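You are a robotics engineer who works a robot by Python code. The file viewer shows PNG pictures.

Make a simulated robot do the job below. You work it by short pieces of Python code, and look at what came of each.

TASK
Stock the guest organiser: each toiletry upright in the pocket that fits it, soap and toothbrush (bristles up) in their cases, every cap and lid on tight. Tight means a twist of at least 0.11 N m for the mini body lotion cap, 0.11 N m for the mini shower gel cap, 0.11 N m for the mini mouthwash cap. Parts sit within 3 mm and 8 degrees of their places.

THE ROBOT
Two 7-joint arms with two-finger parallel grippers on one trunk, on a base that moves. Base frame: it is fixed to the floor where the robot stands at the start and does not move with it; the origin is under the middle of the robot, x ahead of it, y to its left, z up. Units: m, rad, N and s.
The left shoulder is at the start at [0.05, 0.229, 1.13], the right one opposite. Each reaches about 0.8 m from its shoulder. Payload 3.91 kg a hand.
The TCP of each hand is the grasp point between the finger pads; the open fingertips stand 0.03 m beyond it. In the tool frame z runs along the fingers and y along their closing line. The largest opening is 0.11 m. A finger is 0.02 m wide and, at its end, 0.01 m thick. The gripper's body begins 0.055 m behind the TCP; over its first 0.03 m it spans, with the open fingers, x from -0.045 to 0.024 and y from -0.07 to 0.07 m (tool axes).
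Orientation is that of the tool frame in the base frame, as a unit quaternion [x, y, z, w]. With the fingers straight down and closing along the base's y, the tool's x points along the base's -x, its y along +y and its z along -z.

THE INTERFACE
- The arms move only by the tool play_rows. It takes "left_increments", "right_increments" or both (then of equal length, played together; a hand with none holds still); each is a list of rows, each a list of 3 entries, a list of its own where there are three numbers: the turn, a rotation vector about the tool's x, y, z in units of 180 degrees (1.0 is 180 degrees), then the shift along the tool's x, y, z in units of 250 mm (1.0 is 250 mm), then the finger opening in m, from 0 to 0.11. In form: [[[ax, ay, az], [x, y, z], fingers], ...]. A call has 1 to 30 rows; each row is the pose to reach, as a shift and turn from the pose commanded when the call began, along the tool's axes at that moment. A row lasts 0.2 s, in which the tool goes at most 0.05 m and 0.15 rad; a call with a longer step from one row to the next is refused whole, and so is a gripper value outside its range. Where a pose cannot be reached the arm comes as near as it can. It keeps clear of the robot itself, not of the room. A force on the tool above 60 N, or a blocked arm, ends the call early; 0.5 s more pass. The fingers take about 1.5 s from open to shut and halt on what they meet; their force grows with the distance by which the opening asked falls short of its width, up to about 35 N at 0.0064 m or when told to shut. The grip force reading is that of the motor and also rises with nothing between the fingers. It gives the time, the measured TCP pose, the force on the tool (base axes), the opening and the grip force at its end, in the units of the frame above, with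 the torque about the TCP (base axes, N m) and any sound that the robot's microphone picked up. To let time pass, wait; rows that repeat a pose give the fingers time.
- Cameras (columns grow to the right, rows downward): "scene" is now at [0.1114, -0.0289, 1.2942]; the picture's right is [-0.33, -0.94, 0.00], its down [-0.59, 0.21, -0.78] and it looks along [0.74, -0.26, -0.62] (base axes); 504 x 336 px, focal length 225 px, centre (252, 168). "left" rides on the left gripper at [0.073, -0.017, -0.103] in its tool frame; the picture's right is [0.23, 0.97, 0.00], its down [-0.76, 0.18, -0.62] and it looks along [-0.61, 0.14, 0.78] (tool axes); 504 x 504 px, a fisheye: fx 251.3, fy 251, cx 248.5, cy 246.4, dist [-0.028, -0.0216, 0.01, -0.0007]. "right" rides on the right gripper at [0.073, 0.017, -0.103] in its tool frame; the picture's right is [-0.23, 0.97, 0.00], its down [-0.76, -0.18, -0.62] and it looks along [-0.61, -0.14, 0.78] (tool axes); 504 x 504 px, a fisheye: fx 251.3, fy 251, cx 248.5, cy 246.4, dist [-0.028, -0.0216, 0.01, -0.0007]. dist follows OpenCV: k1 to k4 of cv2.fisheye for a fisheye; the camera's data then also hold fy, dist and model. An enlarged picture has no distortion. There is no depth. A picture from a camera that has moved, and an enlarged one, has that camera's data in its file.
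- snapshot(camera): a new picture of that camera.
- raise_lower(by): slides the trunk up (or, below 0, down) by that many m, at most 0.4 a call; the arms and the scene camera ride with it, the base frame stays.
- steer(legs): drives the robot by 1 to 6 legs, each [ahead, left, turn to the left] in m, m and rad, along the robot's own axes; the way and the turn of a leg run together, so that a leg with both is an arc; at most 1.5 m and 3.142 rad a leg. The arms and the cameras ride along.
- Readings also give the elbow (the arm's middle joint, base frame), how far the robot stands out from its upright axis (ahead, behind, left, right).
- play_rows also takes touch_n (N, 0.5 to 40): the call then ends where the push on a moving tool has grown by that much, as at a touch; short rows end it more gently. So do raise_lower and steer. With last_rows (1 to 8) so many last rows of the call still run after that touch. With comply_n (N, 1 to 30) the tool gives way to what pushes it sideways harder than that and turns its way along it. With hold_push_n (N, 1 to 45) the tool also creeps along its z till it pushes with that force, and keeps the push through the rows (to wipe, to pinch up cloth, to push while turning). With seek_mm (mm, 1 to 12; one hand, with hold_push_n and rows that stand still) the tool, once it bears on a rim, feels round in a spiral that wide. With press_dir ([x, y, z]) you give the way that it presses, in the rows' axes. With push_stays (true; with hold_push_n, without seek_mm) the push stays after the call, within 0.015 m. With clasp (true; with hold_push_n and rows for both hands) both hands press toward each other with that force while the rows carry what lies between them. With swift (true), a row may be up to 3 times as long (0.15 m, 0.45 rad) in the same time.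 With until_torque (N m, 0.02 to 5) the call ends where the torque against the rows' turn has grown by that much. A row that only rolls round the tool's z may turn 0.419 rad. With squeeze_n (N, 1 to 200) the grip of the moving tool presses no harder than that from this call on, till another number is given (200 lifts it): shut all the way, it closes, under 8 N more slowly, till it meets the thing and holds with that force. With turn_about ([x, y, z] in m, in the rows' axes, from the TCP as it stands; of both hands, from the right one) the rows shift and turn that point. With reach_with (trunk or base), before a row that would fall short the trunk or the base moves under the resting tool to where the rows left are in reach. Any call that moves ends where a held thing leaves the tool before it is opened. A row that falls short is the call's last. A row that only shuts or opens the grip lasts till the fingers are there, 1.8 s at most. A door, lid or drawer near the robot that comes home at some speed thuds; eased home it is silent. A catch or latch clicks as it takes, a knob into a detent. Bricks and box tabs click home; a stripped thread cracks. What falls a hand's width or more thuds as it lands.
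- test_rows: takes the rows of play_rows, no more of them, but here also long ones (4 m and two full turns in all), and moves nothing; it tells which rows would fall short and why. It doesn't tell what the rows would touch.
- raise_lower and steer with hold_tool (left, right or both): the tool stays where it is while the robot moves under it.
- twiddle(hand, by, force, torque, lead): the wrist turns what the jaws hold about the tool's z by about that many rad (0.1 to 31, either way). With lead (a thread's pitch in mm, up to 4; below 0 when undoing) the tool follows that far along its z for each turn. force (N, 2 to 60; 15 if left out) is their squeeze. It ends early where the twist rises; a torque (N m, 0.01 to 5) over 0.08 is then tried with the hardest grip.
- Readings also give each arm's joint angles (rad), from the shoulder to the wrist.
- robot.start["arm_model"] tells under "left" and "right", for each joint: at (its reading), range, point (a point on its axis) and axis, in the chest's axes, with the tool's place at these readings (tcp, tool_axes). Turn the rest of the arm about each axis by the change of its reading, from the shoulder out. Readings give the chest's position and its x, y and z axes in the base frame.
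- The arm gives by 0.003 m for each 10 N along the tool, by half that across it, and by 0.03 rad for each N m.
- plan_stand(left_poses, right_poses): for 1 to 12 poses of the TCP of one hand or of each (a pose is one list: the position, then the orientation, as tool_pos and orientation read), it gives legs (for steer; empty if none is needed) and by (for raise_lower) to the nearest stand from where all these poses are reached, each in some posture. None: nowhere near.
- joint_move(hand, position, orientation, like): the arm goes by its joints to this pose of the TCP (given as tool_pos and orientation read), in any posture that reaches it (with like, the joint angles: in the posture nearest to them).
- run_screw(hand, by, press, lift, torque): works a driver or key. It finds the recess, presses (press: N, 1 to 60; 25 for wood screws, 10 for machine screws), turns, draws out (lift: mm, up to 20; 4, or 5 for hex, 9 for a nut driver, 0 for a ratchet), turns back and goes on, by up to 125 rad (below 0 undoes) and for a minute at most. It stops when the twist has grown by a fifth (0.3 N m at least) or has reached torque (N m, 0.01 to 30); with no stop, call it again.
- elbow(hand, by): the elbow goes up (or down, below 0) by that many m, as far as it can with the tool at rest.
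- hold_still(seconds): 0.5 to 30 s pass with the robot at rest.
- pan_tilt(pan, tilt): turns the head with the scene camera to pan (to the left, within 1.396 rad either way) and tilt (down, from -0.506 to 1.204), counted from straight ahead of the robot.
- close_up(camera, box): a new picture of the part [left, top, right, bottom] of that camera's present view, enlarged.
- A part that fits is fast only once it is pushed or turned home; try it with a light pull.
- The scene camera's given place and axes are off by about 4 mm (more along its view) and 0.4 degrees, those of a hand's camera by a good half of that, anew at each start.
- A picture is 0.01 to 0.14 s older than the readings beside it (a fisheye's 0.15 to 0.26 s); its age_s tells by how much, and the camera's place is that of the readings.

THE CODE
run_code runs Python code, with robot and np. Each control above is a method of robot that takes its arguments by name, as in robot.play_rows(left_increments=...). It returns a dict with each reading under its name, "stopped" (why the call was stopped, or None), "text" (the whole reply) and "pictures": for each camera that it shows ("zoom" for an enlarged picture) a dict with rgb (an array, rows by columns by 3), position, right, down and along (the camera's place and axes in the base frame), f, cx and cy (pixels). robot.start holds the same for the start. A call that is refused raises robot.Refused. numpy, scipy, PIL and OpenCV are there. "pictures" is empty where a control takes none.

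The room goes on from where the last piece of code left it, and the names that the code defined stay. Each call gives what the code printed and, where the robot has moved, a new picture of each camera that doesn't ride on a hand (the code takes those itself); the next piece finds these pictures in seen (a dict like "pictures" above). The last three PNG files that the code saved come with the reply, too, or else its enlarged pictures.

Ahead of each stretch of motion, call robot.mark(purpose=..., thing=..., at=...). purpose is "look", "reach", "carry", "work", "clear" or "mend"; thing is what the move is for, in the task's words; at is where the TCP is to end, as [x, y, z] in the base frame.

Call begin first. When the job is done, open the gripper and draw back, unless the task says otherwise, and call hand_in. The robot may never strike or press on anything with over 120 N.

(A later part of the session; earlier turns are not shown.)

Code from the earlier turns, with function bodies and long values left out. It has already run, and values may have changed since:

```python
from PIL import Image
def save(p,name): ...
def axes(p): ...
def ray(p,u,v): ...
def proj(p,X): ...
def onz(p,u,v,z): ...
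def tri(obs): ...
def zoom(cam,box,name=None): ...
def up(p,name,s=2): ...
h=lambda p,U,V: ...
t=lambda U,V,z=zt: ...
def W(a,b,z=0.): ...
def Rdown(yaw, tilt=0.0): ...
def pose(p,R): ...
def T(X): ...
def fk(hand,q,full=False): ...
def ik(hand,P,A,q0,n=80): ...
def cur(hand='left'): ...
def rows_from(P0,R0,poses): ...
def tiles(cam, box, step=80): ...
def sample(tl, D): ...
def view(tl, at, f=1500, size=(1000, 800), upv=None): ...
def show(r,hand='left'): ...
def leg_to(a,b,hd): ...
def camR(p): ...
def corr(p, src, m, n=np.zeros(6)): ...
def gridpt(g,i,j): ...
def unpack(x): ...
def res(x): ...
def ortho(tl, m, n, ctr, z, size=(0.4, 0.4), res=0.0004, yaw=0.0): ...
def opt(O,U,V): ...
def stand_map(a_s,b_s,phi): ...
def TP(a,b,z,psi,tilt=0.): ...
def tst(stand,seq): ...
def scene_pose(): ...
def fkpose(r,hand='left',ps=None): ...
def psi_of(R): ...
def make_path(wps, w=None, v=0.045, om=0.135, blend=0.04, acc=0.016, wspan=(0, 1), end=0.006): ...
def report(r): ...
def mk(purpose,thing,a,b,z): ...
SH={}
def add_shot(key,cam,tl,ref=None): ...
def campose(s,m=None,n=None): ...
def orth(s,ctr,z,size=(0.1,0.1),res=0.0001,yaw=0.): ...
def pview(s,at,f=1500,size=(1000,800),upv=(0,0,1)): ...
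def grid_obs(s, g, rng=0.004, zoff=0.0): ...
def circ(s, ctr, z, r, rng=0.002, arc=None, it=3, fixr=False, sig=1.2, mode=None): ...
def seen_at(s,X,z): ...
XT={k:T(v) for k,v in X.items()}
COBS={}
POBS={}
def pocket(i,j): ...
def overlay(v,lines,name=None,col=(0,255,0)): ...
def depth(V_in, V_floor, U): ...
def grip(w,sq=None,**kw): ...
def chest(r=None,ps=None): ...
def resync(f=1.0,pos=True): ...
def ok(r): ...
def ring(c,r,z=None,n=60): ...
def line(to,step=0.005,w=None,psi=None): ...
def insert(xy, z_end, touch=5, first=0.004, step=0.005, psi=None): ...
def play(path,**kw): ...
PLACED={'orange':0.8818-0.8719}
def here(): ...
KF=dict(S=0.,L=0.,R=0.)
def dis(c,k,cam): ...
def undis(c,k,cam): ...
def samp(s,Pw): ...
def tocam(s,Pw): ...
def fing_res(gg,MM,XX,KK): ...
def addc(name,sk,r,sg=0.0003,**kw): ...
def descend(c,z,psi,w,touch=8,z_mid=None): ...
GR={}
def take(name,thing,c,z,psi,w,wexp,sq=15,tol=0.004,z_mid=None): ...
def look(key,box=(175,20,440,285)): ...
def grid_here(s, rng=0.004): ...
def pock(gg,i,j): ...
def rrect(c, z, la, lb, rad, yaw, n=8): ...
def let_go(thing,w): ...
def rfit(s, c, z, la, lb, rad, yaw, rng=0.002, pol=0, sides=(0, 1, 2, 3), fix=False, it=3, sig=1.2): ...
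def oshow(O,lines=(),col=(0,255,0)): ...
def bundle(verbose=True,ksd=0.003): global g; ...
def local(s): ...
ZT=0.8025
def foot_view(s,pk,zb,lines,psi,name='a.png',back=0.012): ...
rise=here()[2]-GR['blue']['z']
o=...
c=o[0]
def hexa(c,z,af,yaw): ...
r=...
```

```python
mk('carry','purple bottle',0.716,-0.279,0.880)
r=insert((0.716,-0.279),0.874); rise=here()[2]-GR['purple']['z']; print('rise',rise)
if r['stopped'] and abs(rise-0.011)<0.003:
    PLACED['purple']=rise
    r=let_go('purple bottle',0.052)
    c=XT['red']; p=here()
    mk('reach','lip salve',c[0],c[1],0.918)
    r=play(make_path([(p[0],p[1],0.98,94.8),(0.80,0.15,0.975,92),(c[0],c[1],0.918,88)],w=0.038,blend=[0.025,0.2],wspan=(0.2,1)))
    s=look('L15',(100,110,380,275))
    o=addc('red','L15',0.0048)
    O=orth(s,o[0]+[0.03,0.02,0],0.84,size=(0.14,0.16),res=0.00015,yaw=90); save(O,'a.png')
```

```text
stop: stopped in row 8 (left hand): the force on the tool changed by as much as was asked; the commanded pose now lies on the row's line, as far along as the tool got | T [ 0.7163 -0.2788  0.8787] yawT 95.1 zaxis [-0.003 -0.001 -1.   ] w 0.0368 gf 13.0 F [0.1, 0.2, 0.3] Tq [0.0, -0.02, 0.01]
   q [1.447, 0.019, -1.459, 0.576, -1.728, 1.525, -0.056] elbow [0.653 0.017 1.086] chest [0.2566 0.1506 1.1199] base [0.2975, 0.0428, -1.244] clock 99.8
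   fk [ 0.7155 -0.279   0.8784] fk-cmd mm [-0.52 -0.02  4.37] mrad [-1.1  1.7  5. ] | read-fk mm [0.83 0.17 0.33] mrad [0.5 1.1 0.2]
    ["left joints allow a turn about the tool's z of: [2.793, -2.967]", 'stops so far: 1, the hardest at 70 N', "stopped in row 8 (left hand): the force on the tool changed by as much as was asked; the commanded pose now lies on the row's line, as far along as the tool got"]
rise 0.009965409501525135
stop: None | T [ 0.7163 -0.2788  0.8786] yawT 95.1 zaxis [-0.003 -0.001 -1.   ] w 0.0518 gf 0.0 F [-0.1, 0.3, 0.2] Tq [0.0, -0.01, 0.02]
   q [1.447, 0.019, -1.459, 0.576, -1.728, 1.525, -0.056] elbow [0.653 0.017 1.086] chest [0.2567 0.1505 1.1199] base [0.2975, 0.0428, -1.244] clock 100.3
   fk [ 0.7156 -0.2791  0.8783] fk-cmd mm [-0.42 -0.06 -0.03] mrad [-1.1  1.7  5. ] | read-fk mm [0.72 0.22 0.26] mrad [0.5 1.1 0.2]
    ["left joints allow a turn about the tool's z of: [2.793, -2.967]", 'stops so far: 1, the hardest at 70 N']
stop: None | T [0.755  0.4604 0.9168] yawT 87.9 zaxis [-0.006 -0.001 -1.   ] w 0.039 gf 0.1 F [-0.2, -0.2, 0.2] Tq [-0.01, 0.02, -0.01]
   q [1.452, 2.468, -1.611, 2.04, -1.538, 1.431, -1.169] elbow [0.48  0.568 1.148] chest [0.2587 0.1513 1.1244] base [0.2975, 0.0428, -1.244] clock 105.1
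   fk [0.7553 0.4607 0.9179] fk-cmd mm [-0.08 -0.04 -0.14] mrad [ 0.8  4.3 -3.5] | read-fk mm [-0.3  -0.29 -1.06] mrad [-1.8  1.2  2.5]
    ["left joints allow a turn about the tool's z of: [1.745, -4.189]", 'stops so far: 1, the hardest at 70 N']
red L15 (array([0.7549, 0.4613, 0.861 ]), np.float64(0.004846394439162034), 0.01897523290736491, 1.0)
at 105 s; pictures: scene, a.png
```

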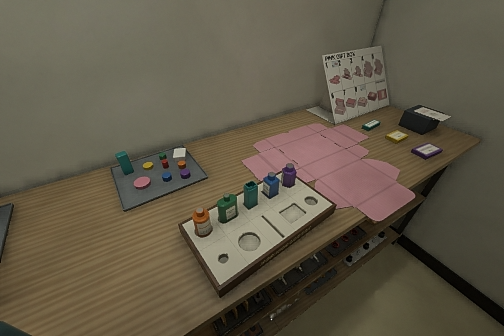

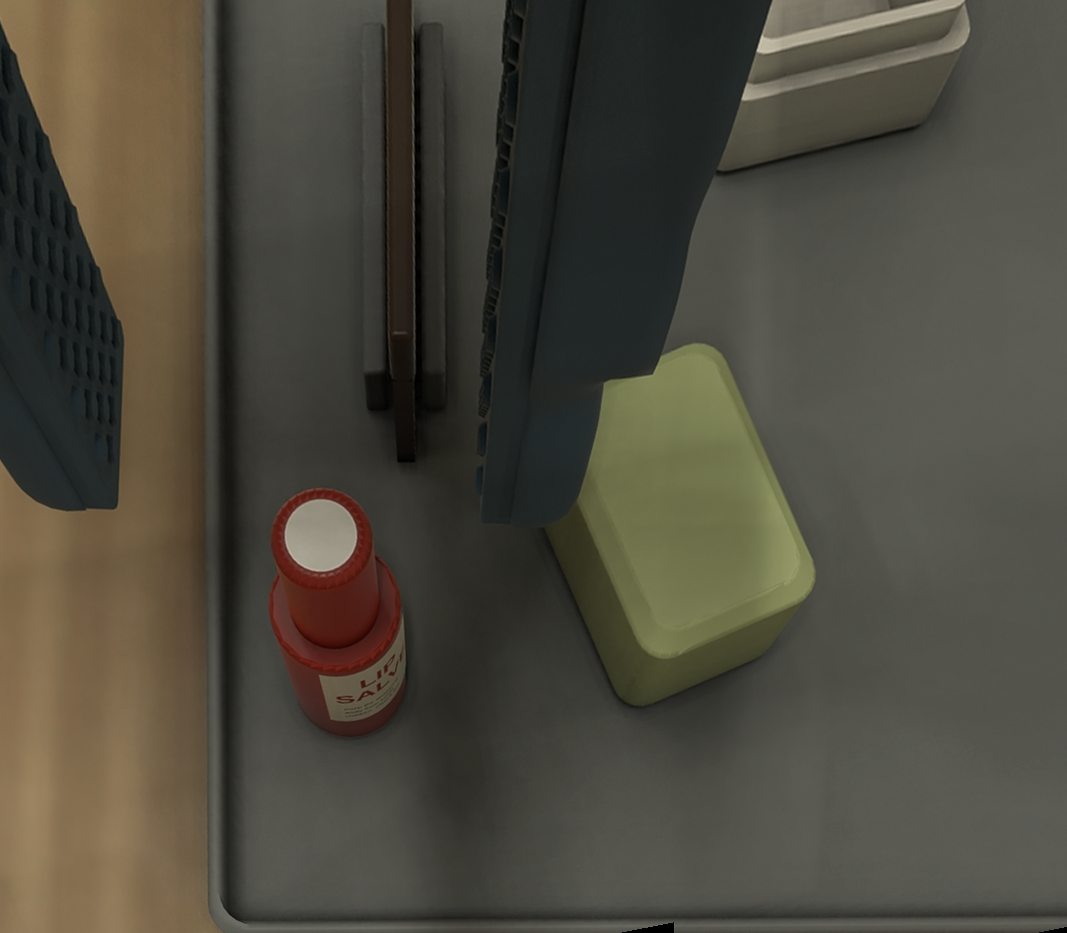

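```python
c=o[0]
if take('red','lip salve',c,0.853,88,0.036,0.0198,sq=12):
    pk=pocket(0,1); mk('carry','lip salve',pk[0],pk[1],0.893)
    r=play(make_path([(c[0],c[1],0.90,88),(0.77,0.19,0.965,92),(pk[0],pk[1],0.972,94.8),(pk[0],pk[1],0.893,94.8)],blend=[0.03,0.12,0.035]))
    if ok(r):
        s=look('L16',(60,20,340,285)); P,R=s['ref']; gg=grid_here(s); pk=pock(gg,0,1); print('pocket',pk,'tool',T(P))
        zb=ZT+T(P)[2]-GR['red']['z']
        zt_=c[2]+T(P)[2]-GR['red']['z']; o=circ(s,T(P),zt_,0.0048,mode='sat'); print('neck',o)
        fb=circ(s,T(P),zb+0.0005,0.0099,arc=(94.8+180-60,94.8+180+60),fixr=True,mode='sat',rng=0.003); print('foot',fb)
        foot_view(s,pk,zb,[ring(pk,0.0127),ring(pk,0.0099,zb)],94.8,back=0.003)
```

```text
stop: None | T [0.7541 0.4611 0.852 ] yawT 87.9 zaxis [-0.006 -0.001 -1.   ] w 0.0357 gf 0.0 F [-0.7, -0.2, -0.2] Tq [-0.02, -0.03, -0.01]
   q [1.487, 2.424, -1.829, 2.005, -1.646, 1.264, -1.152] elbow [0.489 0.569 1.137] chest [0.2592 0.1508 1.1227] base [0.2975, 0.0428, -1.244] clock 108.2
   fk [0.7552 0.4614 0.8525] fk-cmd mm [ 0.33  0.12 -0.47] mrad [ 1.3  3.9 -3.2] | read-fk mm [-1.12 -0.35 -0.53] mrad [-2.3  1.7  2.2]
    ["left joints allow a turn about the tool's z of: [1.745, -4.189]", 'stops so far: 1, the hardest at 70 N']
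stop: None | T [0.7541 0.4611 0.8521] yawT 87.9 zaxis [-0.006 -0.001 -1.   ] w 0.019 gf 9.6 F [0.1, 0.3, -0.9] Tq [0.02, -0.03, -0.02]
   q [1.487, 2.424, -1.829, 2.005, -1.644, 1.264, -1.152] elbow [0.489 0.569 1.137] chest [0.2592 0.1508 1.1227] base [0.2975, 0.0428, -1.244] clock 109.9
   fk [0.755  0.4611 0.8525] fk-cmd mm [ 0.17 -0.21 -0.47] mrad [-0.4  4.7 -2.6] | read-fk mm [-0.96 -0.02 -0.43] mrad [-0.6  0.8  1.6]
    ["left joints allow a turn about the tool's z of: [1.745, -4.189]", 'stops so far: 1, the hardest at 70 N']
stop: None | T [ 0.603  -0.0093  0.893 ] yawT 95.1 zaxis [ 0.  0. -1.] w 0.019 gf 10.0 F [0.6, 0.0, 0.3] Tq [0.01, 0.01, 0.01]
   q [1.358, 0.86, -1.48, 2.231, -1.726, 1.597, 0.75] elbow [0.773 0.242 1.078] chest [0.2588 0.1507 1.1221] base [0.2975, 0.0428, -1.244] clock 113.7
   fk [ 0.6032 -0.0094  0.893 ] fk-cmd mm [-0.16 -0.48 -0.01] mrad [-2.9 -0.1  2.1] | read-fk mm [-0.23  0.12  0.01] mrad [2.9 0.1 3.1]
    ["left joints allow a turn about the tool's z of: [3.665, -2.269]", 'stops so far: 1, the hardest at 70 N']
grid here: n 24 9 shift mm [-0.52 -1.42 -0.85] yaw 4.76 rms mm 0.022
pocket [ 0.6029 -0.0103  0.8338] tool [ 0.6032 -0.0094  0.893 ]
neck (array([ 0.603 , -0.0105,  0.9014]), np.float64(0.004870103002687765), 0.022638635519966345, 1.0)
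foot (array([ 0.6021, -0.0065,  0.8435]), 0.0099, 0.08163863571621444, 0.65)
at 114 s; pictures: scene, a.png
```

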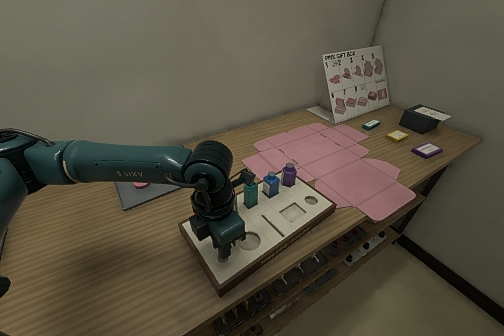

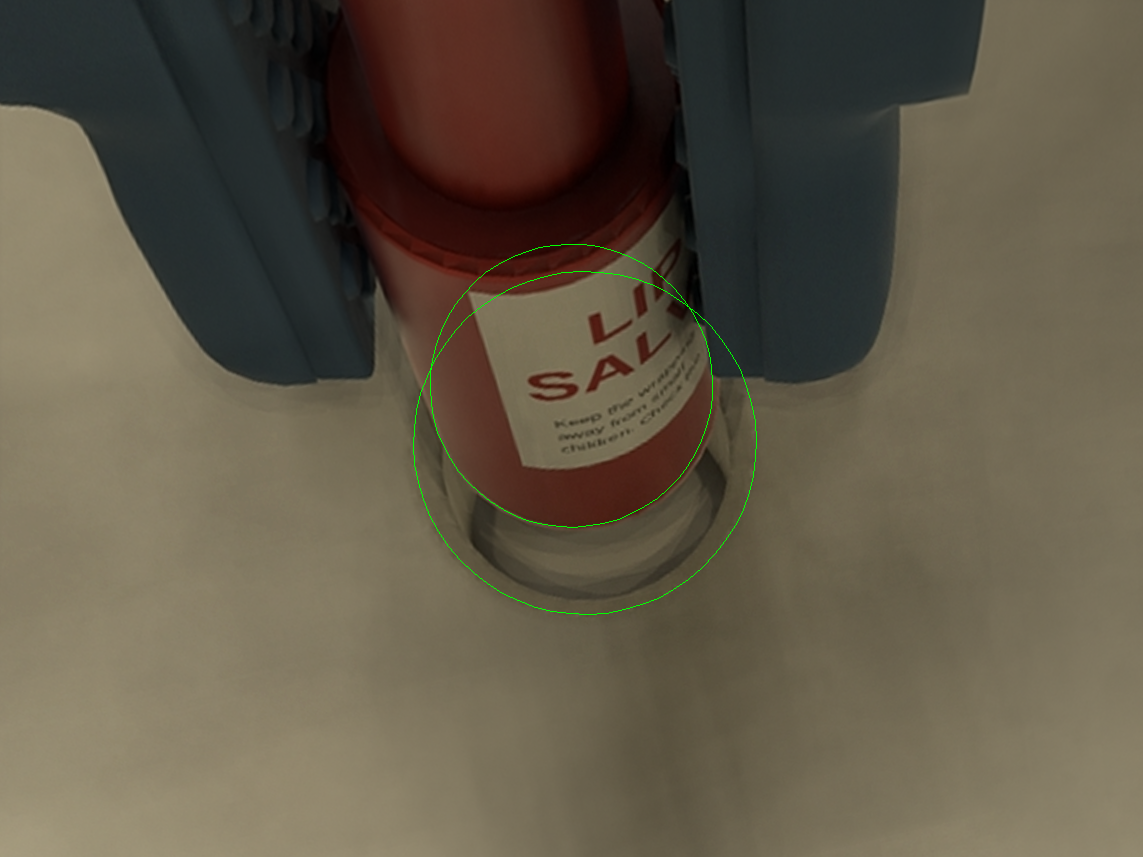

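```python
p=here(); mk('carry','lip salve',p[0],p[1],0.8685)
r=insert((p[0]-0.0002,p[1]-0.0004),0.862); rise=here()[2]-GR['red']['z']; print('rise',rise)
if r['stopped'] and abs(rise-0.015)<0.003:
    PLACED['red']=rise
    r=let_go('lip salve',0.034)
    c=np.array([0.7643,0.5405,0.8413]); p=here()
    mk('reach','comb',c[0],c[1],0.90)
    r=play(make_path([(p[0],p[1],0.965,94.8),(0.77,0.19,0.96,92),(c[0],c[1],0.90,90.5)],w=0.026,blend=[0.025,0.15],wspan=(0.2,1)))
    s=look('L17',(90,70,380,285))
    O=orth(s,c+[0.03,0.0,0],0.8413,size=(0.18,0.16),res=0.00015,yaw=90); save(O,'a.png')
    fc=rfit(s,c,0.8413,0.0764,0.003,0.001,90.5,rng=0.002); print(fc)
```

```text
stop: stopped in row 4 (left hand): the force on the tool changed by as much as was asked; the commanded pose now lies on the row's line, as far along as the tool got | T [ 0.6038 -0.0095  0.8816] yawT 95.1 zaxis [ 0.  0. -1.] w 0.019 gf 10.6 F [-0.7, 0.2, 0.0] Tq [0.03, -0.03, -0.02]
   q [1.333, 0.86, -1.496, 2.225, -1.758, 1.58, 0.747] elbow [0.77  0.24  1.074] chest [0.2587 0.1507 1.122 ] base [0.2974, 0.0428, -1.244] clock 115.0
   fk [ 0.6031 -0.0086  0.881 ] fk-cmd mm [-0.05  0.68 19.02] mrad [-0.3  0.5  3.2] | read-fk mm [ 0.69 -0.86  0.58] mrad [ 0.3 -0.5  2. ]
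    ["left joints allow a turn about the tool's z of: [3.665, -2.269]", 'stops so far: 1, the hardest at 70 N', "stopped in row 4 (left hand): the force on the tool changed by as much as was asked; the commanded pose now lies on the row's line, as far along as the tool got"]
rise 0.028489235904377797
at 115 s; pictures: scene
```

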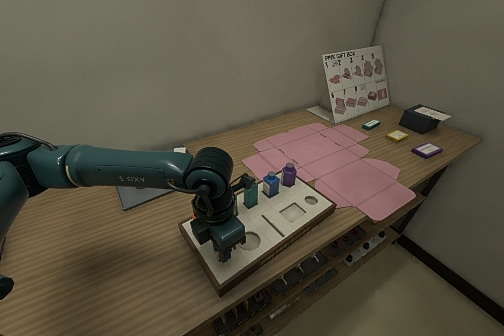

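```python
s=look('L16b',(100,60,330,270)); P,R=s['ref']; gg=grid_here(s); pk=pock(gg,0,1); print('pocket',pk,'tool',T(P))
zb=ZT+T(P)[2]-GR['red']['z']
zt_=XT['red'][2]+T(P)[2]-GR['red']['z']; o=circ(s,T(P),zt_,0.0048,mode='sat'); print('neck',o)
foot_view(s,pk,zb,[ring(pk,0.0127),ring(pk,0.0099,zb)],94.8,back=0.003)
```

```text
grid here: n 15 7 shift mm [-0.35  0.03  0.  ] yaw 4.84 rms mm 0.013
pocket [ 0.6029 -0.0089  0.8347] tool [ 0.6031 -0.0086  0.881 ]
neck (array([ 0.6028, -0.0095,  0.8895]), np.float64(0.0048879258250634485), 0.0219079098345287, 1.0)
at 115 s; pictures: a.png
```

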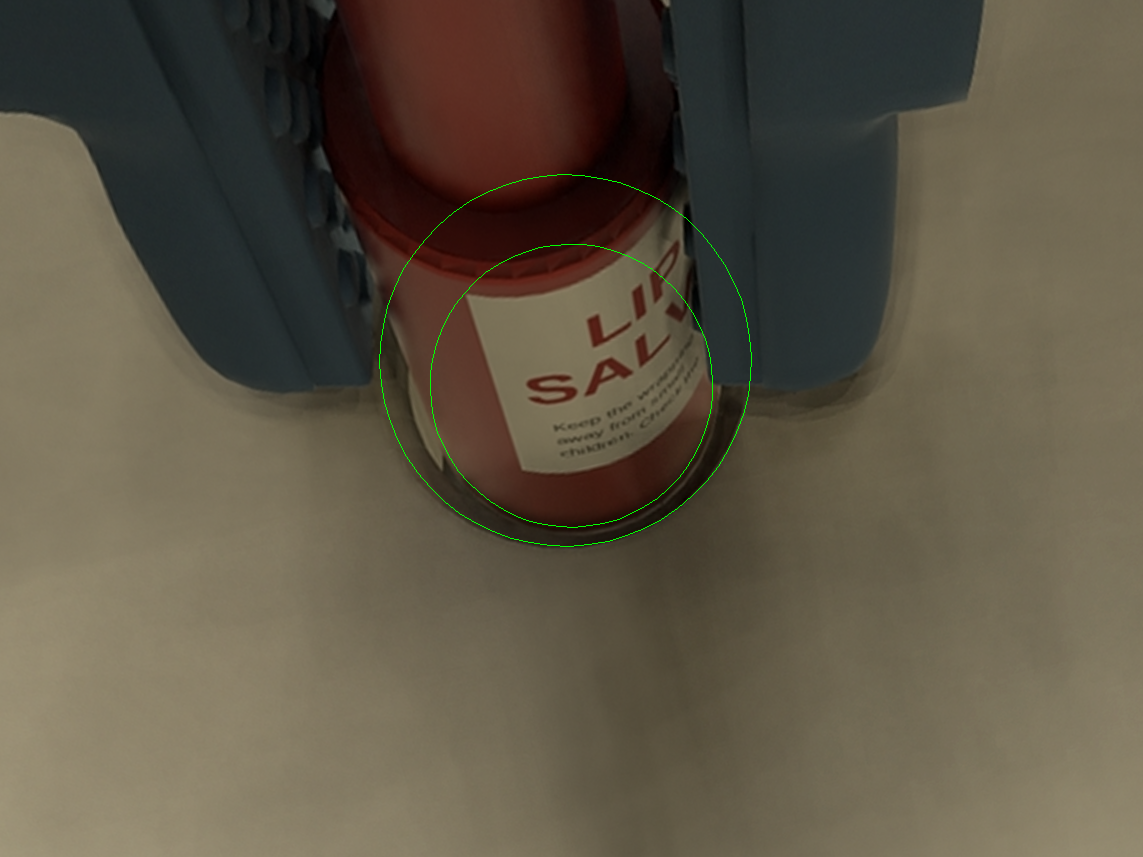

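```python
p=here(); mk('carry','lip salve',p[0],p[1],0.8685)
r=play(line((p[0],p[1],0.862),0.004),touch_n=6); rise=here()[2]-GR['red']['z']; print('rise',rise)
if r['stopped'] and abs(rise-0.015)<0.003:
    PLACED['red']=rise
    r=let_go('lip salve',0.034)
    c=np.array([0.7643,0.5405,0.8413]); p=here()
    mk('reach','comb',c[0],c[1],0.90)
    r=play(make_path([(p[0],p[1],0.965,94.8),(0.77,0.19,0.96,92),(c[0],c[1],0.90,90.5)],w=0.026,blend=[0.025,0.15],wspan=(0.2,1)))
    s=look('L17',(90,70,380,285))
    O=orth(s,c+[0.03,0.0,0],0.8413,size=(0.18,0.16),res=0.00015,yaw=90); save(O,'a.png')
    fc=rfit(s,c,0.8413,0.0764,0.003,0.001,90.5,rng=0.002); print(fc)
```

```text
stop: stopped in row 3 (left hand): the force on the tool changed by as much as was asked; the commanded pose now lies on the row's line, as far along as the tool got | T [ 0.6038 -0.0081  0.8799] yawT 94.9 zaxis [-0.002  0.004 -1.   ] w 0.019 gf 10.7 F [-0.6, 1.9, -0.3] Tq [0.07, 0.04, -0.01]
   q [1.33, 0.86, -1.494, 2.222, -1.758, 1.58, 0.744] elbow [0.772 0.241 1.072] chest [0.2587 0.1507 1.122 ] base [0.2974, 0.0428, -1.244] clock 116.0
   fk [ 0.6035 -0.0089  0.8805] fk-cmd mm [ 0.34  0.43 18.48] mrad [0.5 2.2 3.6] | read-fk mm [ 0.3   0.79 -0.58] mrad [ 3.3  0.2 -1.1]
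    ["left joints allow a turn about the tool's z of: [3.665, -2.269]", 'stops so far: 1, the hardest at 70 N', "stopped in row 3 (left hand): the force on the tool changed by as much as was asked; the commanded pose now lies on the row's line, as far along as the tool got"]
rise 0.027944904399433534
at 116 s; pictures: scene
```

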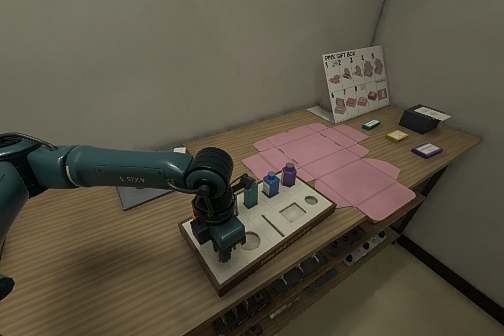

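```python
p=here(); mk('carry','lip salve',p[0]-0.0009,p[1]+0.0011,0.8685)
r=insert((p[0]-0.0009,p[1]+0.0011),0.862,touch=7,first=0.0,step=0.004); rise=here()[2]-GR['red']['z']; print('rise',rise)
s=look('L16c',(100,60,330,270)); P,R=s['ref']; gg=grid_here(s); pk=pock(gg,0,1); print('pocket',pk,'tool',T(P))
save(pview(s,pk+[0,0,0.015],f=2600,size=(1000,1000)),'a.png')
```

```text
stop: stopped in row 6 (left hand): the force on the tool changed by as much as was asked; the commanded pose now lies on the row's line, as far along as the tool got | T [ 0.6036 -0.0094  0.868 ] yawT 94.9 zaxis [ 0.001 -0.003 -1.   ] w 0.019 gf 9.3 F [0.7, -0.7, 0.1] Tq [-0.02, 0.0, 0.0]
   q [1.302, 0.859, -1.51, 2.22, -1.796, 1.56, 0.745] elbow [0.768 0.243 1.066] chest [0.2587 0.1507 1.122 ] base [0.2974, 0.0428, -1.244] clock 117.9
   fk [ 0.602  -0.0079  0.8679] fk-cmd mm [-0.28  0.3   5.92] mrad [-1.2  2.2  2.9] | read-fk mm [ 1.66 -1.42  0.08] mrad [-1.6 -2.9 -0.5]
    ["left joints allow a turn about the tool's z of: [3.665, -2.269]", 'stops so far: 1, the hardest at 70 N', "stopped in row 6 (left hand): the force on the tool changed by as much as was asked; the commanded pose now lies on the row's line, as far along as the tool got"]
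rise 0.015389978954240213
grid here: n 15 7 shift mm [-0.66  0.17  0.  ] yaw 4.78 rms mm 0.010
pocket [ 0.6027 -0.0087  0.8346] tool [ 0.602  -0.0079  0.8679]
at 118 s; pictures: scene, a.png
```

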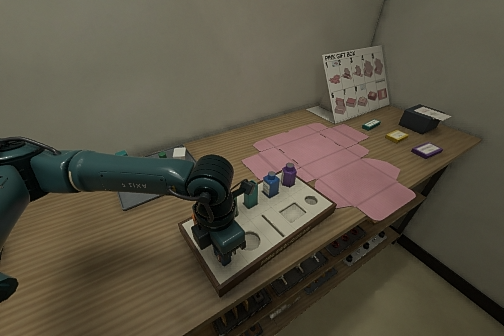

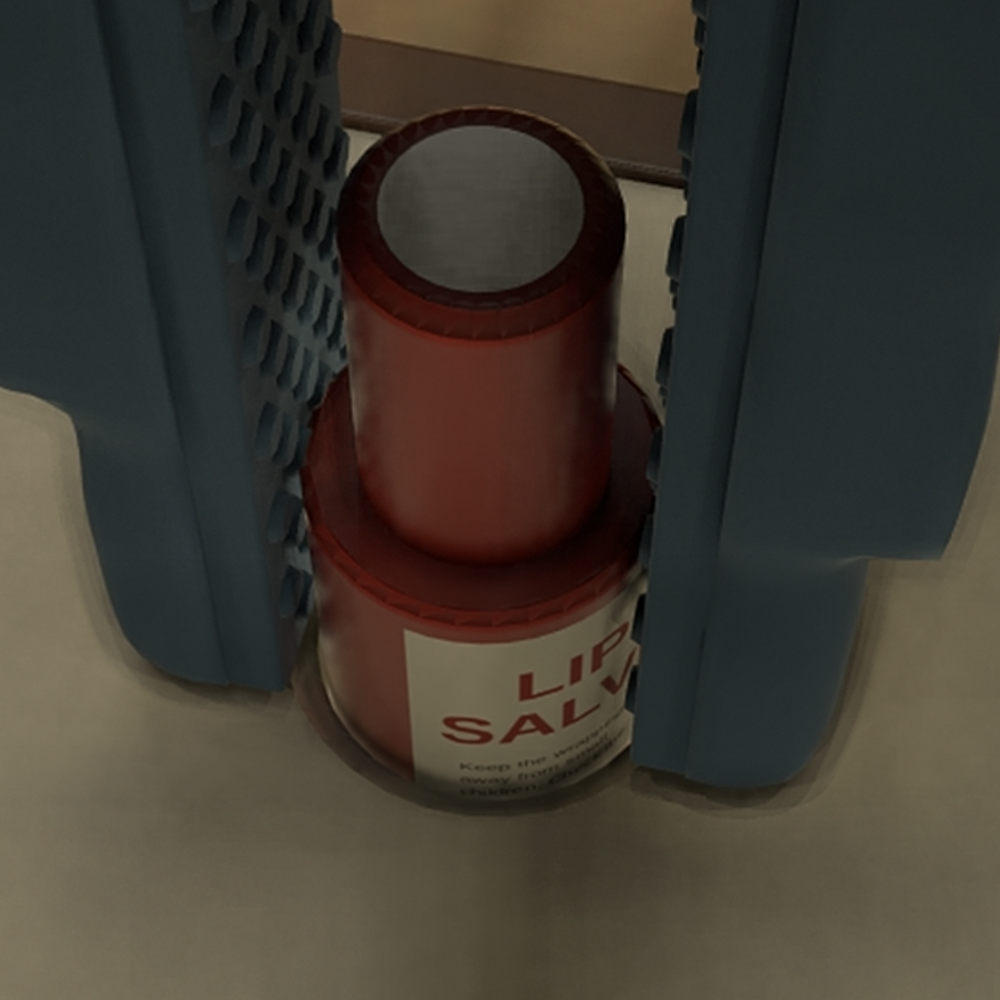

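```python
PLACED['red']=rise
r=let_go('lip salve',0.034)
c=np.array([0.7643,0.5405,0.8413]); p=here()
mk('reach','comb',c[0],c[1],0.90)
r=play(make_path([(p[0],p[1],0.965,94.8),(0.77,0.19,0.96,92),(c[0],c[1],0.90,90.5)],w=0.026,blend=[0.025,0.15],wspan=(0.2,1)))
s=look('L17',(90,70,380,285))
O=orth(s,c+[0.03,0.0,0],0.8413,size=(0.18,0.16),res=0.00015,yaw=90); save(O,'a.png')
fc=rfit(s,c,0.8413,0.0764,0.003,0.001,90.5,rng=0.002); print(fc)
```

```text
stop: None | T [ 0.6036 -0.0094  0.8679] yawT 94.9 zaxis [-0.001 -0.002 -1.   ] w 0.0338 gf 0.1 F [-0.6, 0.1, 0.0] Tq [0.02, 0.0, 0.01]
   q [1.302, 0.859, -1.511, 2.218, -1.798, 1.56, 0.745] elbow [0.768 0.243 1.066] chest [0.2588 0.1507 1.1221] base [0.2975, 0.0428, -1.244] clock 118.5
   fk [ 0.6029 -0.0082  0.8676] fk-cmd mm [ 0.6   0.02 -0.34] mrad [-1.   0.5  4.7] | read-fk mm [ 0.78 -1.14  0.32] mrad [-0.7  0.6 -2.3]
    ["left joints allow a turn about the tool's z of: [3.665, -2.269]", 'stops so far: 1, the hardest at 70 N']
stop: None | T [0.7627 0.5405 0.8984] yawT 90.8 zaxis [-0.002 -0.006 -1.   ] w 0.0264 gf 0.0 F [-0.6, -0.3, 0.0] Tq [0.0, 0.05, 0.0]
   q [1.464, 2.496, -1.682, 1.792, -1.52, 1.382, -1.398] elbow [0.469 0.57  1.142] chest [0.2574 0.1507 1.1232] base [0.2974, 0.0428, -1.244] clock 122.7
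   fk [0.7638 0.5416 0.8996] fk-cmd mm [-0.53  1.08 -0.35] mrad [-4.5  1.9  5.7] | read-fk mm [-1.1  -1.12 -1.25] mrad [-1.6 -0.2  0.2]
    ["left joints allow a turn about the tool's z of: [1.571, -4.363]", 'stops so far: 1, the hardest at 70 N']
(array([0.7639, 0.5385, 0.8413]), 90.52986963591782, array([ 0.0759, -0.    ]), 0.101, 0.86)
at 123 s; pictures: scene, a.png
```

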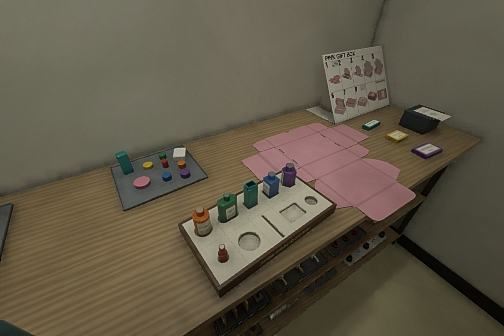

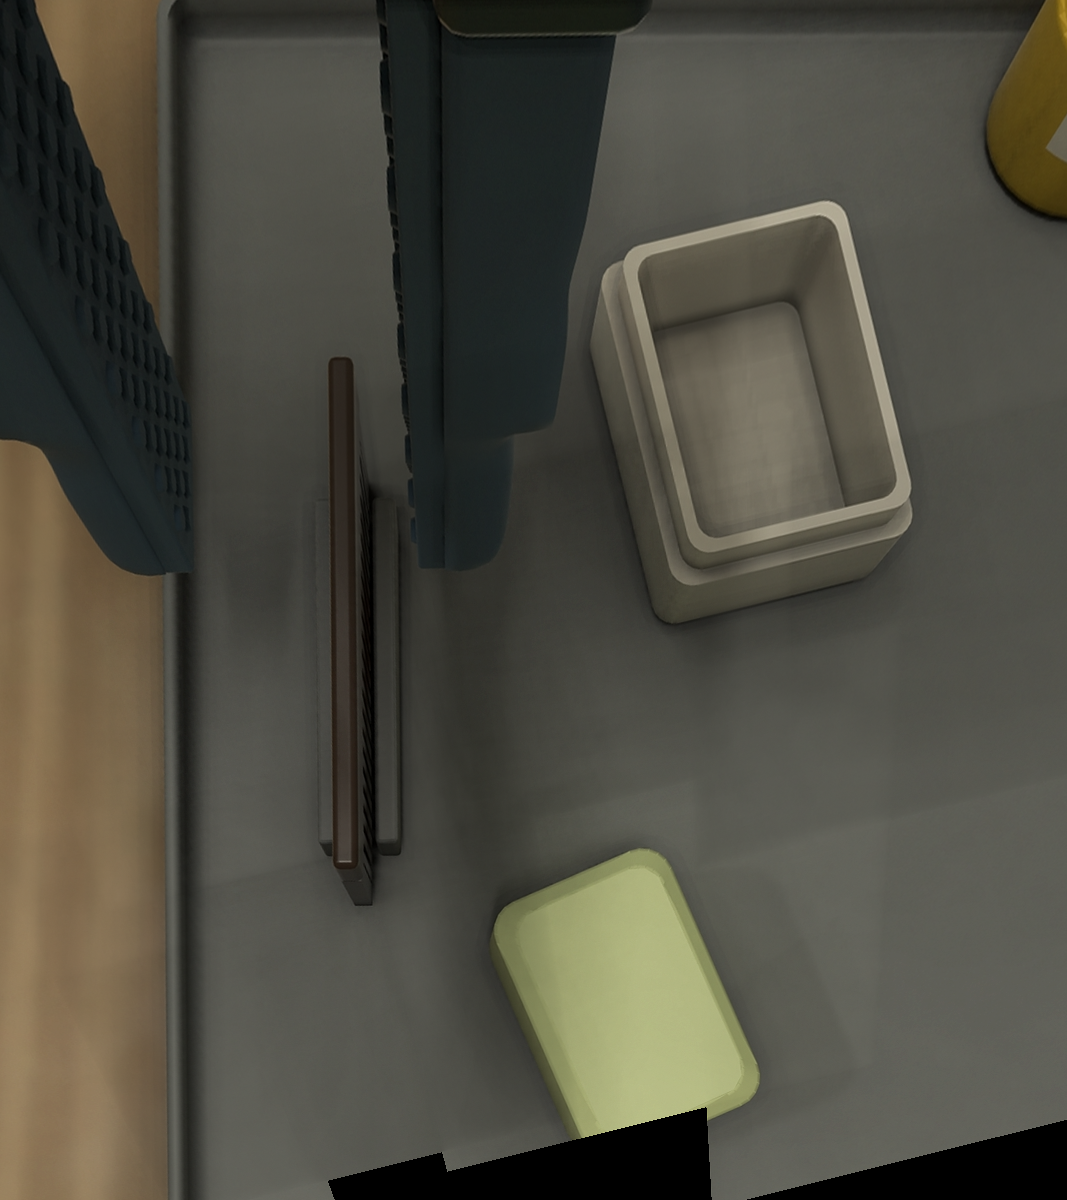

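```python
fd=rfit(s,XT['dish'],XT['dish'][2],0.0478,0.0337,0.004,103.6,pol=1,rng=0.003); print(fd); POBS['dish'].append(('L17',tocam(s,W(*fd[0]))[0],0.0003))
c=opt(O,343.5,613); print(c)
if take('comb','comb',c,0.8535,90.5,0.022,0.0036,sq=12):
    pk=pocket(2,1)+[-0.0005,-0.0005,0]; mk('carry','comb',pk[0],pk[1],0.893)
    r=play(make_path([(c[0],c[1],0.905,90.5),(0.78,0.19,0.965,55),(pk[0],pk[1],0.975,4.8),(pk[0],pk[1],0.893,4.8)],blend=[0.03,0.12,0.035]))
    if ok(r):
        s=look('L18',(110,60,400,285)); P,R=s['ref']; gg=grid_here(s); pk=pock(gg,2,1); print('pocket',pk,'tool',T(P))
        zb=ZT+T(P)[2]-GR['comb']['z']; zt_=0.8413+T(P)[2]-GR['comb']['z']
        v=pview(s,(pk[0]-0.01,pk[1],0.85),f=1700,size=(1000,1300))
        overlay(v,[rrect(pk,pk[2],0.0835,0.0095,0.002,4.8),rrect(pk,zb,0.0765,0.0036,0.0005,4.8),rrect(pk,zt_,0.0765,0.0036,0.0005,4.8)],'a.png')
```

```text
(array([0.834 , 0.5842, 0.8254]), 103.58578438390418, array([0.0479, 0.0337]), 0.026, 1.0)
[0.7658 0.5386 0.8413]
stop: None | T [0.765  0.5383 0.8529] yawT 90.8 zaxis [-0.001 -0.004 -1.   ] w 0.0216 gf 0.1 F [0.4, -0.3, 0.0] Tq [-0.01, 0.01, -0.01]
   q [1.506, 2.464, -1.815, 1.772, -1.573, 1.283, -1.384] elbow [0.479 0.568 1.132] chest [0.2591 0.1514 1.1192] base [0.2975, 0.0428, -1.244] clock 125.1
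   fk [0.765  0.5389 0.854 ] fk-cmd mm [-0.82  0.32  0.45] mrad [-4.   2.3  4.2] | read-fk mm [ 0.05 -0.6  -1.05] mrad [-0.4 -1.7  1.7]
    ["left joints allow a turn about the tool's z of: [1.571, -4.363]", 'stops so far: 1, the hardest at 70 N']
stop: None | T [0.7651 0.5383 0.8527] yawT 90.8 zaxis [-0.001 -0.004 -1.   ] w 0.0035 gf 34.6 F [-0.7, -0.1, 0.4] Tq [0.0, 0.0, 0.01]
   q [1.506, 2.464, -1.817, 1.772, -1.573, 1.281, -1.384] elbow [0.479 0.568 1.132] chest [0.2591 0.1514 1.1192] base [0.2975, 0.0428, -1.244] clock 126.3
   fk [0.7648 0.5388 0.8533] fk-cmd mm [-1.01  0.28 -0.16] mrad [-4.4  2.3  4.3] | read-fk mm [ 0.32 -0.52 -0.64] mrad [-0.1 -1.7  1.6]
    ["left joints allow a turn about the tool's z of: [1.571, -4.363]", 'stops so far: 1, the hardest at 70 N']
stop: None | T [ 0.6149 -0.1497  0.8937] yawT 5.2 zaxis [-0.004  0.001 -1.   ] w 0.0035 gf 11.2 F [-0.3, 0.5, -0.3] Tq [0.02, -0.02, -0.02]
   q [1.379, 0.469, -1.445, 1.676, -1.733, 1.623, -0.99] elbow [0.742 0.123 1.073] chest [0.2579 0.1502 1.1228] base [0.2975, 0.0428, -1.244] clock 131.1
   fk [ 0.6144 -0.15    0.8931] fk-cmd mm [-0.12 -0.99  0.07] mrad [-0.5  5.1  3.5] | read-fk mm [0.5  0.33 0.63] mrad [ 1.6 -0.8  3.7]
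    ["left joints allow a turn about the tool's z of: [1.92, -4.014]", 'stops so far: 1, the hardest at 70 N']
grid here: n 34 11 shift mm [-0.58 -1.28 -0.92] yaw 4.71 rms mm 0.042
pocket [ 0.6145 -0.1497  0.8337] tool [ 0.6144 -0.15    0.8931]
at 131 s; pictures: scene, a.png
```

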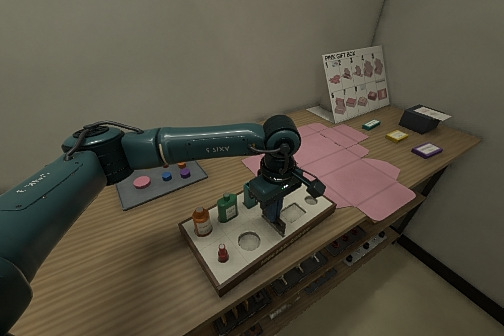

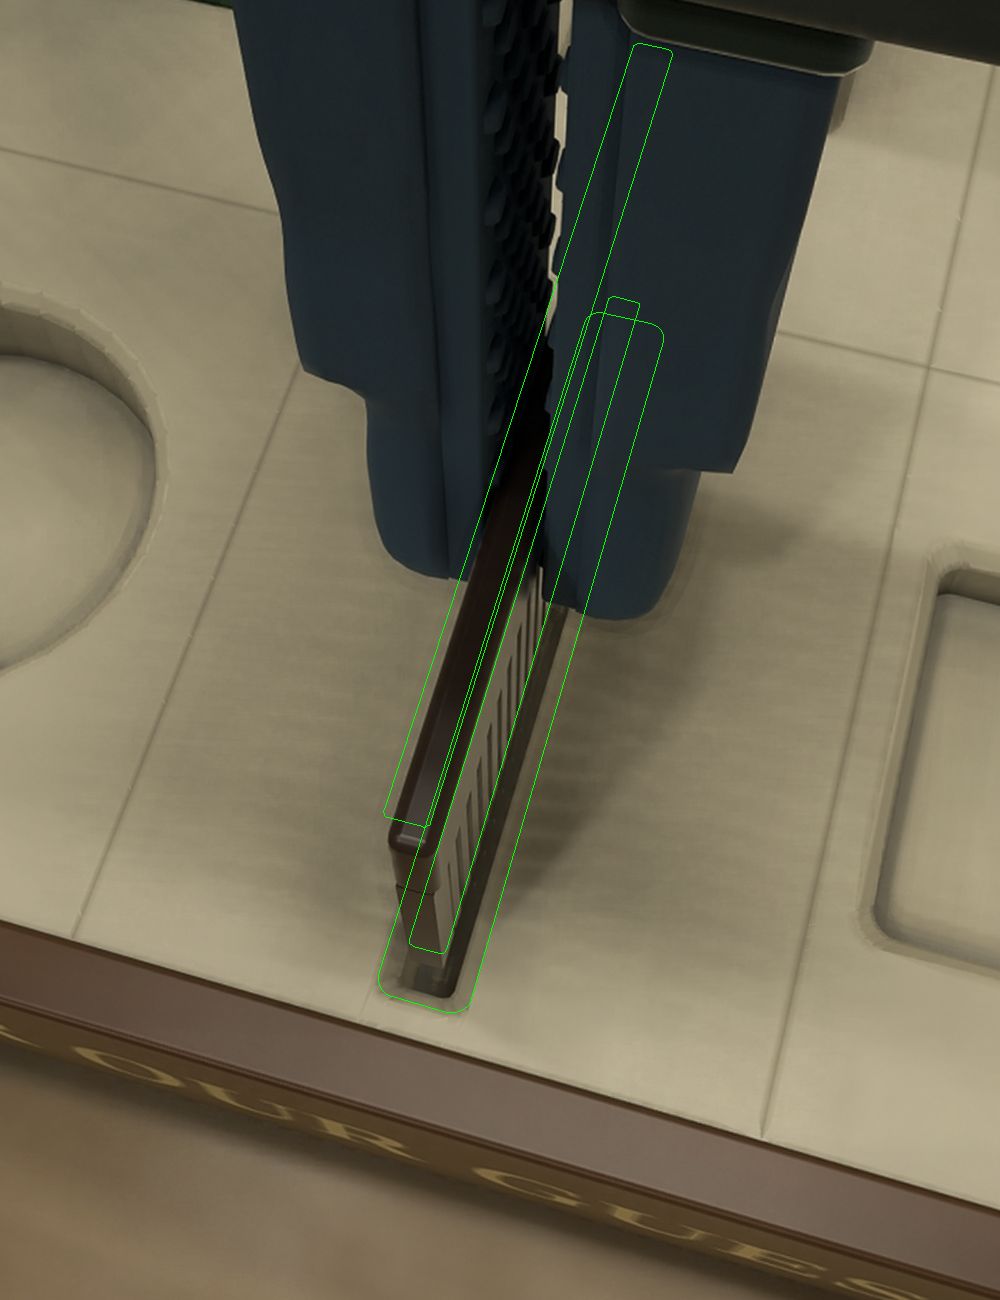

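```python
p=here(); mk('carry','comb',p[0],p[1],0.869)
r=insert((p[0]+0.0002,p[1]-0.0002),0.862,touch=6,psi=4.6,step=0.004); rise=here()[2]-GR['comb']['z']; print('rise',rise)
if r['stopped'] and abs(rise-0.0155)<0.003:
    PLACED['comb']=rise
    r=let_go('comb',0.024)
    c=XT['soap']; p=here()
    mk('reach','soap',c[0],c[1],0.89)
    r=play(make_path([(p[0],p[1],0.965,4.8),(0.79,0.17,0.96,65),(c[0],c[1],0.89,113.4)],w=0.048,blend=[0.025,0.15],wspan=(0.2,1)))
    s=look('L19',(110,90,380,285))
    O=orth(s,c,0.829,size=(0.08,0.07),res=0.0001,yaw=113.4); save(O,'a.png')
```

```text
stop: stopped in row 8 (left hand): the force on the tool changed by as much as was asked; the commanded pose now lies on the row's line, as far along as the tool got | T [ 0.615  -0.1494  0.8706] yawT 4.5 zaxis [-0.006  0.001 -1.   ] w 0.0035 gf 11.6 F [0.5, -0.5, 0.2] Tq [0.0, -0.03, -0.01]
   q [1.342, 0.468, -1.47, 1.663, -1.77, 1.585, -1.004] elbow [0.737 0.125 1.056] chest [0.2578 0.1504 1.1227] base [0.2974, 0.0428, -1.244] clock 133.3
   fk [ 0.6149 -0.1493  0.8693] fk-cmd mm [ 0.18 -0.14  7.28] mrad [1.6 4.  1.5] | read-fk mm [ 0.02 -0.09  1.32] mrad [-1.   2.3 -3. ]
    ["left joints allow a turn about the tool's z of: [1.92, -4.189]", 'stops so far: 1, the hardest at 70 N', "stopped in row 8 (left hand): the force on the tool changed by as much as was asked; the commanded pose now lies on the row's line, as far along as the tool got"]
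rise 0.015935742726999935
stop: None | T [ 0.615  -0.1494  0.8705] yawT 4.6 zaxis [-0.004  0.001 -1.   ] w 0.0237 gf 0.0 F [0.5, 0.0, -0.4] Tq [-0.02, 0.0, 0.0]
   q [1.342, 0.468, -1.47, 1.663, -1.77, 1.585, -1.004] elbow [0.737 0.125 1.056] chest [0.2579 0.1502 1.1228] base [0.2975, 0.0428, -1.244] clock 134.1
   fk [ 0.6151 -0.1494  0.8693] fk-cmd mm [ 0.32 -0.22  0.04] mrad [1.7 4.1 1.6] | read-fk mm [-0.03  0.02  1.17] mrad [-0.7  0.2 -0.8]
    ["left joints allow a turn about the tool's z of: [1.92, -4.189]", 'stops so far: 1, the hardest at 70 N']
stop: None | T [0.8088 0.4821 0.8895] yawT 113.3 zaxis [-0.003 -0.001 -1.   ] w 0.0477 gf 0.1 F [0.6, -0.7, -0.6] Tq [-0.01, -0.02, -0.01]
   q [1.34, 2.304, -1.656, 1.794, -1.471, 1.29, -0.824] elbow [0.532 0.559 1.161] chest [0.2585 0.1516 1.1203] base [0.2975, 0.0428, -1.244] clock 138.6
   fk [0.8094 0.4823 0.8901] fk-cmd mm [-1.11  0.89  0.11] mrad [-0.9  3.6 -2.9] | read-fk mm [-0.57 -0.23 -0.61] mrad [-0.2 -1.   1.2]
    ["left joints allow a turn about the tool's z of: [2.094, -3.84]", 'stops so far: 1, the hardest at 70 N']
at 139 s; pictures: scene, a.png
```

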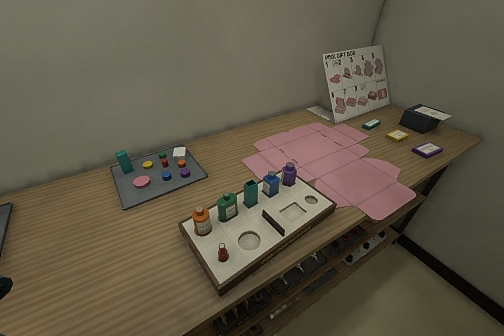

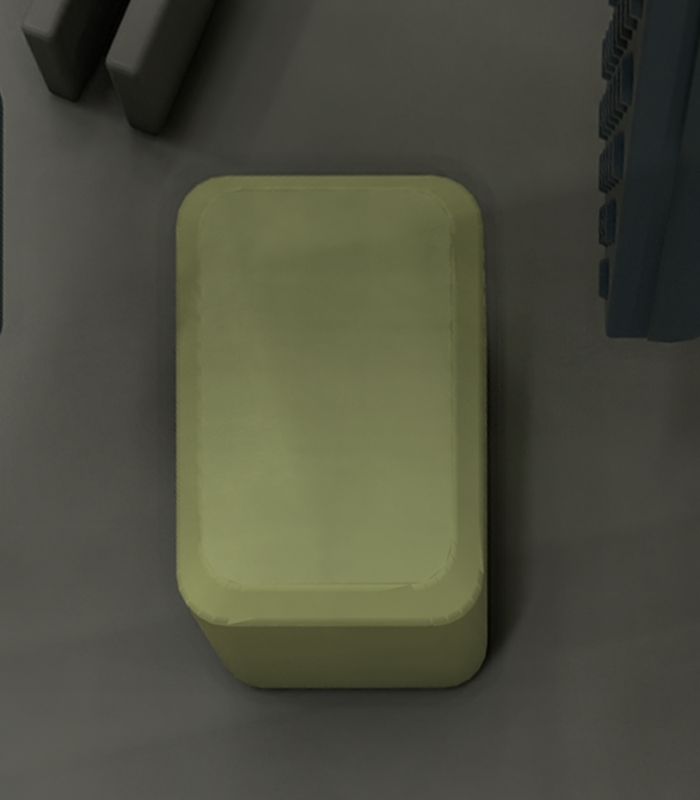

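```python
c=opt(O,331,401); print(c)
if take('soap','soap',c,0.8535,113.5,0.046,0.0308,sq=10):
    d=np.array([0.8338,0.5842,0.8254]); mk('carry','soap',d[0],d[1],0.883)
    r=play(make_path([(c[0],c[1],0.897,113.5),(d[0],d[1],0.897,103.6),(d[0],d[1],0.883,103.6)],blend=[0.02,0.015]))
    if ok(r):
        s=look('L20',(165,130,335,290)); P,R=s['ref']
        fd=rfit(s,d,0.8254,0.0479+0.0044,0.0337+0.0044,0.005,103.6,pol=-1,rng=0.002,sides=(2,),fix=True); print('dish',fd,'tool',T(P))
        zb=0.806+T(P)[2]-GR['soap']['z']
        O=orth(s,d,0.8254,size=(0.08,0.08),res=0.00008,yaw=103.6)
        Image.fromarray(oshow(O,[rrect(d,0.8254,0.0479,0.0337,0.003,103.6),rrect(d,zb,0.045,0.0308,0.004,103.6),rrect(d,zb+0.023,0.045,0.0308,0.004,103.6)])).save('a.png')
```

```text
[0.8088 0.4806 0.829 ]
stop: None | T [0.8088 0.4794 0.854 ] yawT 113.8 zaxis [-0.004 -0.    -1.   ] w 0.0454 gf 0.2 F [0.4, -0.4, 0.4] Tq [-0.02, 0.01, -0.02]
   q [1.368, 2.271, -1.773, 1.778, -1.508, 1.197, -0.803] elbow [0.542 0.56  1.154] chest [0.2585 0.1514 1.1199] base [0.2975, 0.0428, -1.244] clock 140.5
   fk [0.8086 0.4808 0.8537] fk-cmd mm [-0.18  0.23  0.21] mrad [-1.6  3.   4. ] | read-fk mm [ 0.18 -1.42  0.29] mrad [1.3 1.4 1.1]
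    ["left joints allow a turn about the tool's z of: [2.094, -3.84]", 'stops so far: 1, the hardest at 70 N']
stop: None | T [0.8086 0.4793 0.8539] yawT 113.8 zaxis [-0.006 -0.004 -1.   ] w 0.0294 gf 7.1 F [-0.1, 0.2, 0.4] Tq [-0.07, 0.0, -0.02]
   q [1.368, 2.271, -1.775, 1.778, -1.508, 1.197, -0.803] elbow [0.542 0.56  1.154] chest [0.2585 0.1515 1.12  ] base [0.2975, 0.0428, -1.244] clock 142.1
   fk [0.808  0.4811 0.8532] fk-cmd mm [-0.78  0.54 -0.3 ] mrad [-1.4  4.9  4.3] | read-fk mm [ 0.6 -1.8  0.7] mrad [-2.6  1.1  0.8]
    ["left joints allow a turn about the tool's z of: [2.094, -3.84]", 'stops so far: 1, the hardest at 70 N']
stop: None | T [0.8341 0.5839 0.8821] yawT 103.7 zaxis [-0.002 -0.004 -1.   ] w 0.0294 gf 7.8 F [0.0, -0.2, 0.6] Tq [-0.02, 0.02, 0.02]
   q [1.403, 2.257, -1.724, 1.395, -1.41, 1.314, -1.351] elbow [0.543 0.561 1.149] chest [0.2584 0.1515 1.1198] base [0.2974, 0.0428, -1.244] clock 143.8
   fk [0.8339 0.584  0.883 ] fk-cmd mm [ 0.13 -0.17 -0.03] mrad [-1.7  1.6  1.4] | read-fk mm [ 0.16 -0.09 -0.87] mrad [-1.8  0.3 -0.4]
    ["left joints allow a turn about the tool's z of: [1.571, -5.585]", 'stops so far: 1, the hardest at 70 N']
dish (array([0.8339, 0.5839, 0.8254]), 103.63446677778579, array([0.0523, 0.0381]), 0.024, 0.85) tool [0.8339 0.584  0.883 ]
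at 144 s; pictures: scene, a.png
```

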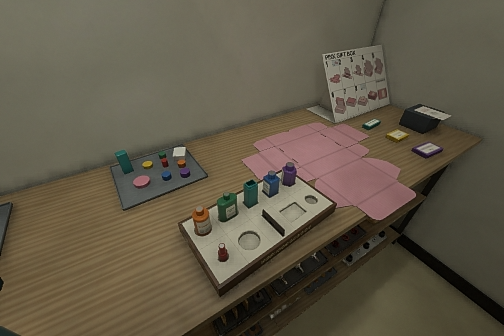

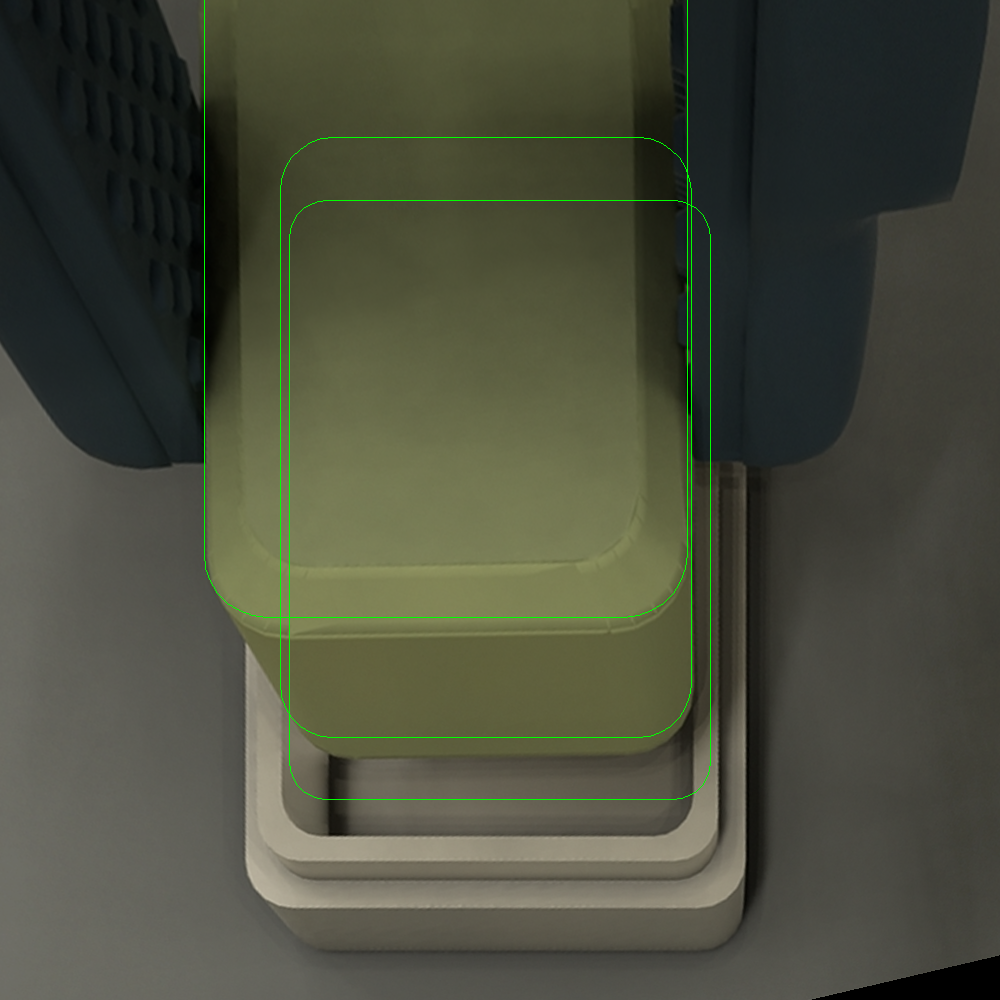

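```python
p=here(); tx,ty=p[0]-0.0011,p[1]-0.0017; mk('carry','soap',tx,ty,0.855)
r=insert((tx,ty),0.850,touch=4,first=0.002,step=0.004); rise=here()[2]-GR['soap']['z']; print('rise',rise)
s=look('L21',(165,130,335,290)); P,R=s['ref']
O=orth(s,T(P),0.8234,size=(0.08,0.08),res=0.00008,yaw=103.6); save(O,'a.png')
```

```text
stop: stopped in row 9 (left hand): the force on the tool changed by as much as was asked; the commanded pose now lies on the row's line, as far along as the tool got | T [0.8313 0.5828 0.8567] yawT 103.7 zaxis [-0.001 -0.002 -1.   ] w 0.0294 gf 7.1 F [-0.4, -1.1, -0.7] Tq [0.0, 0.02, 0.0]
   q [1.428, 2.243, -1.808, 1.393, -1.412, 1.246, -1.346] elbow [0.548 0.559 1.141] chest [0.2584 0.1515 1.1198] base [0.2975, 0.0428, -1.244] clock 146.1
   fk [0.8319 0.5823 0.857 ] fk-cmd mm [-0.8  -0.25  7.01] mrad [-2.   0.8  2.2] | read-fk mm [-0.61  0.6  -0.31] mrad [ 0.2  0.1 -1.1]
    ["left joints allow a turn about the tool's z of: [1.571, -5.585]", 'stops so far: 1, the hardest at 70 N', "stopped in row 9 (left hand): the force on the tool changed by as much as was asked; the commanded pose now lies on the row's line, as far along as the tool got"]
rise 0.0038010305113257425
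at 146 s; pictures: scene, a.png
```

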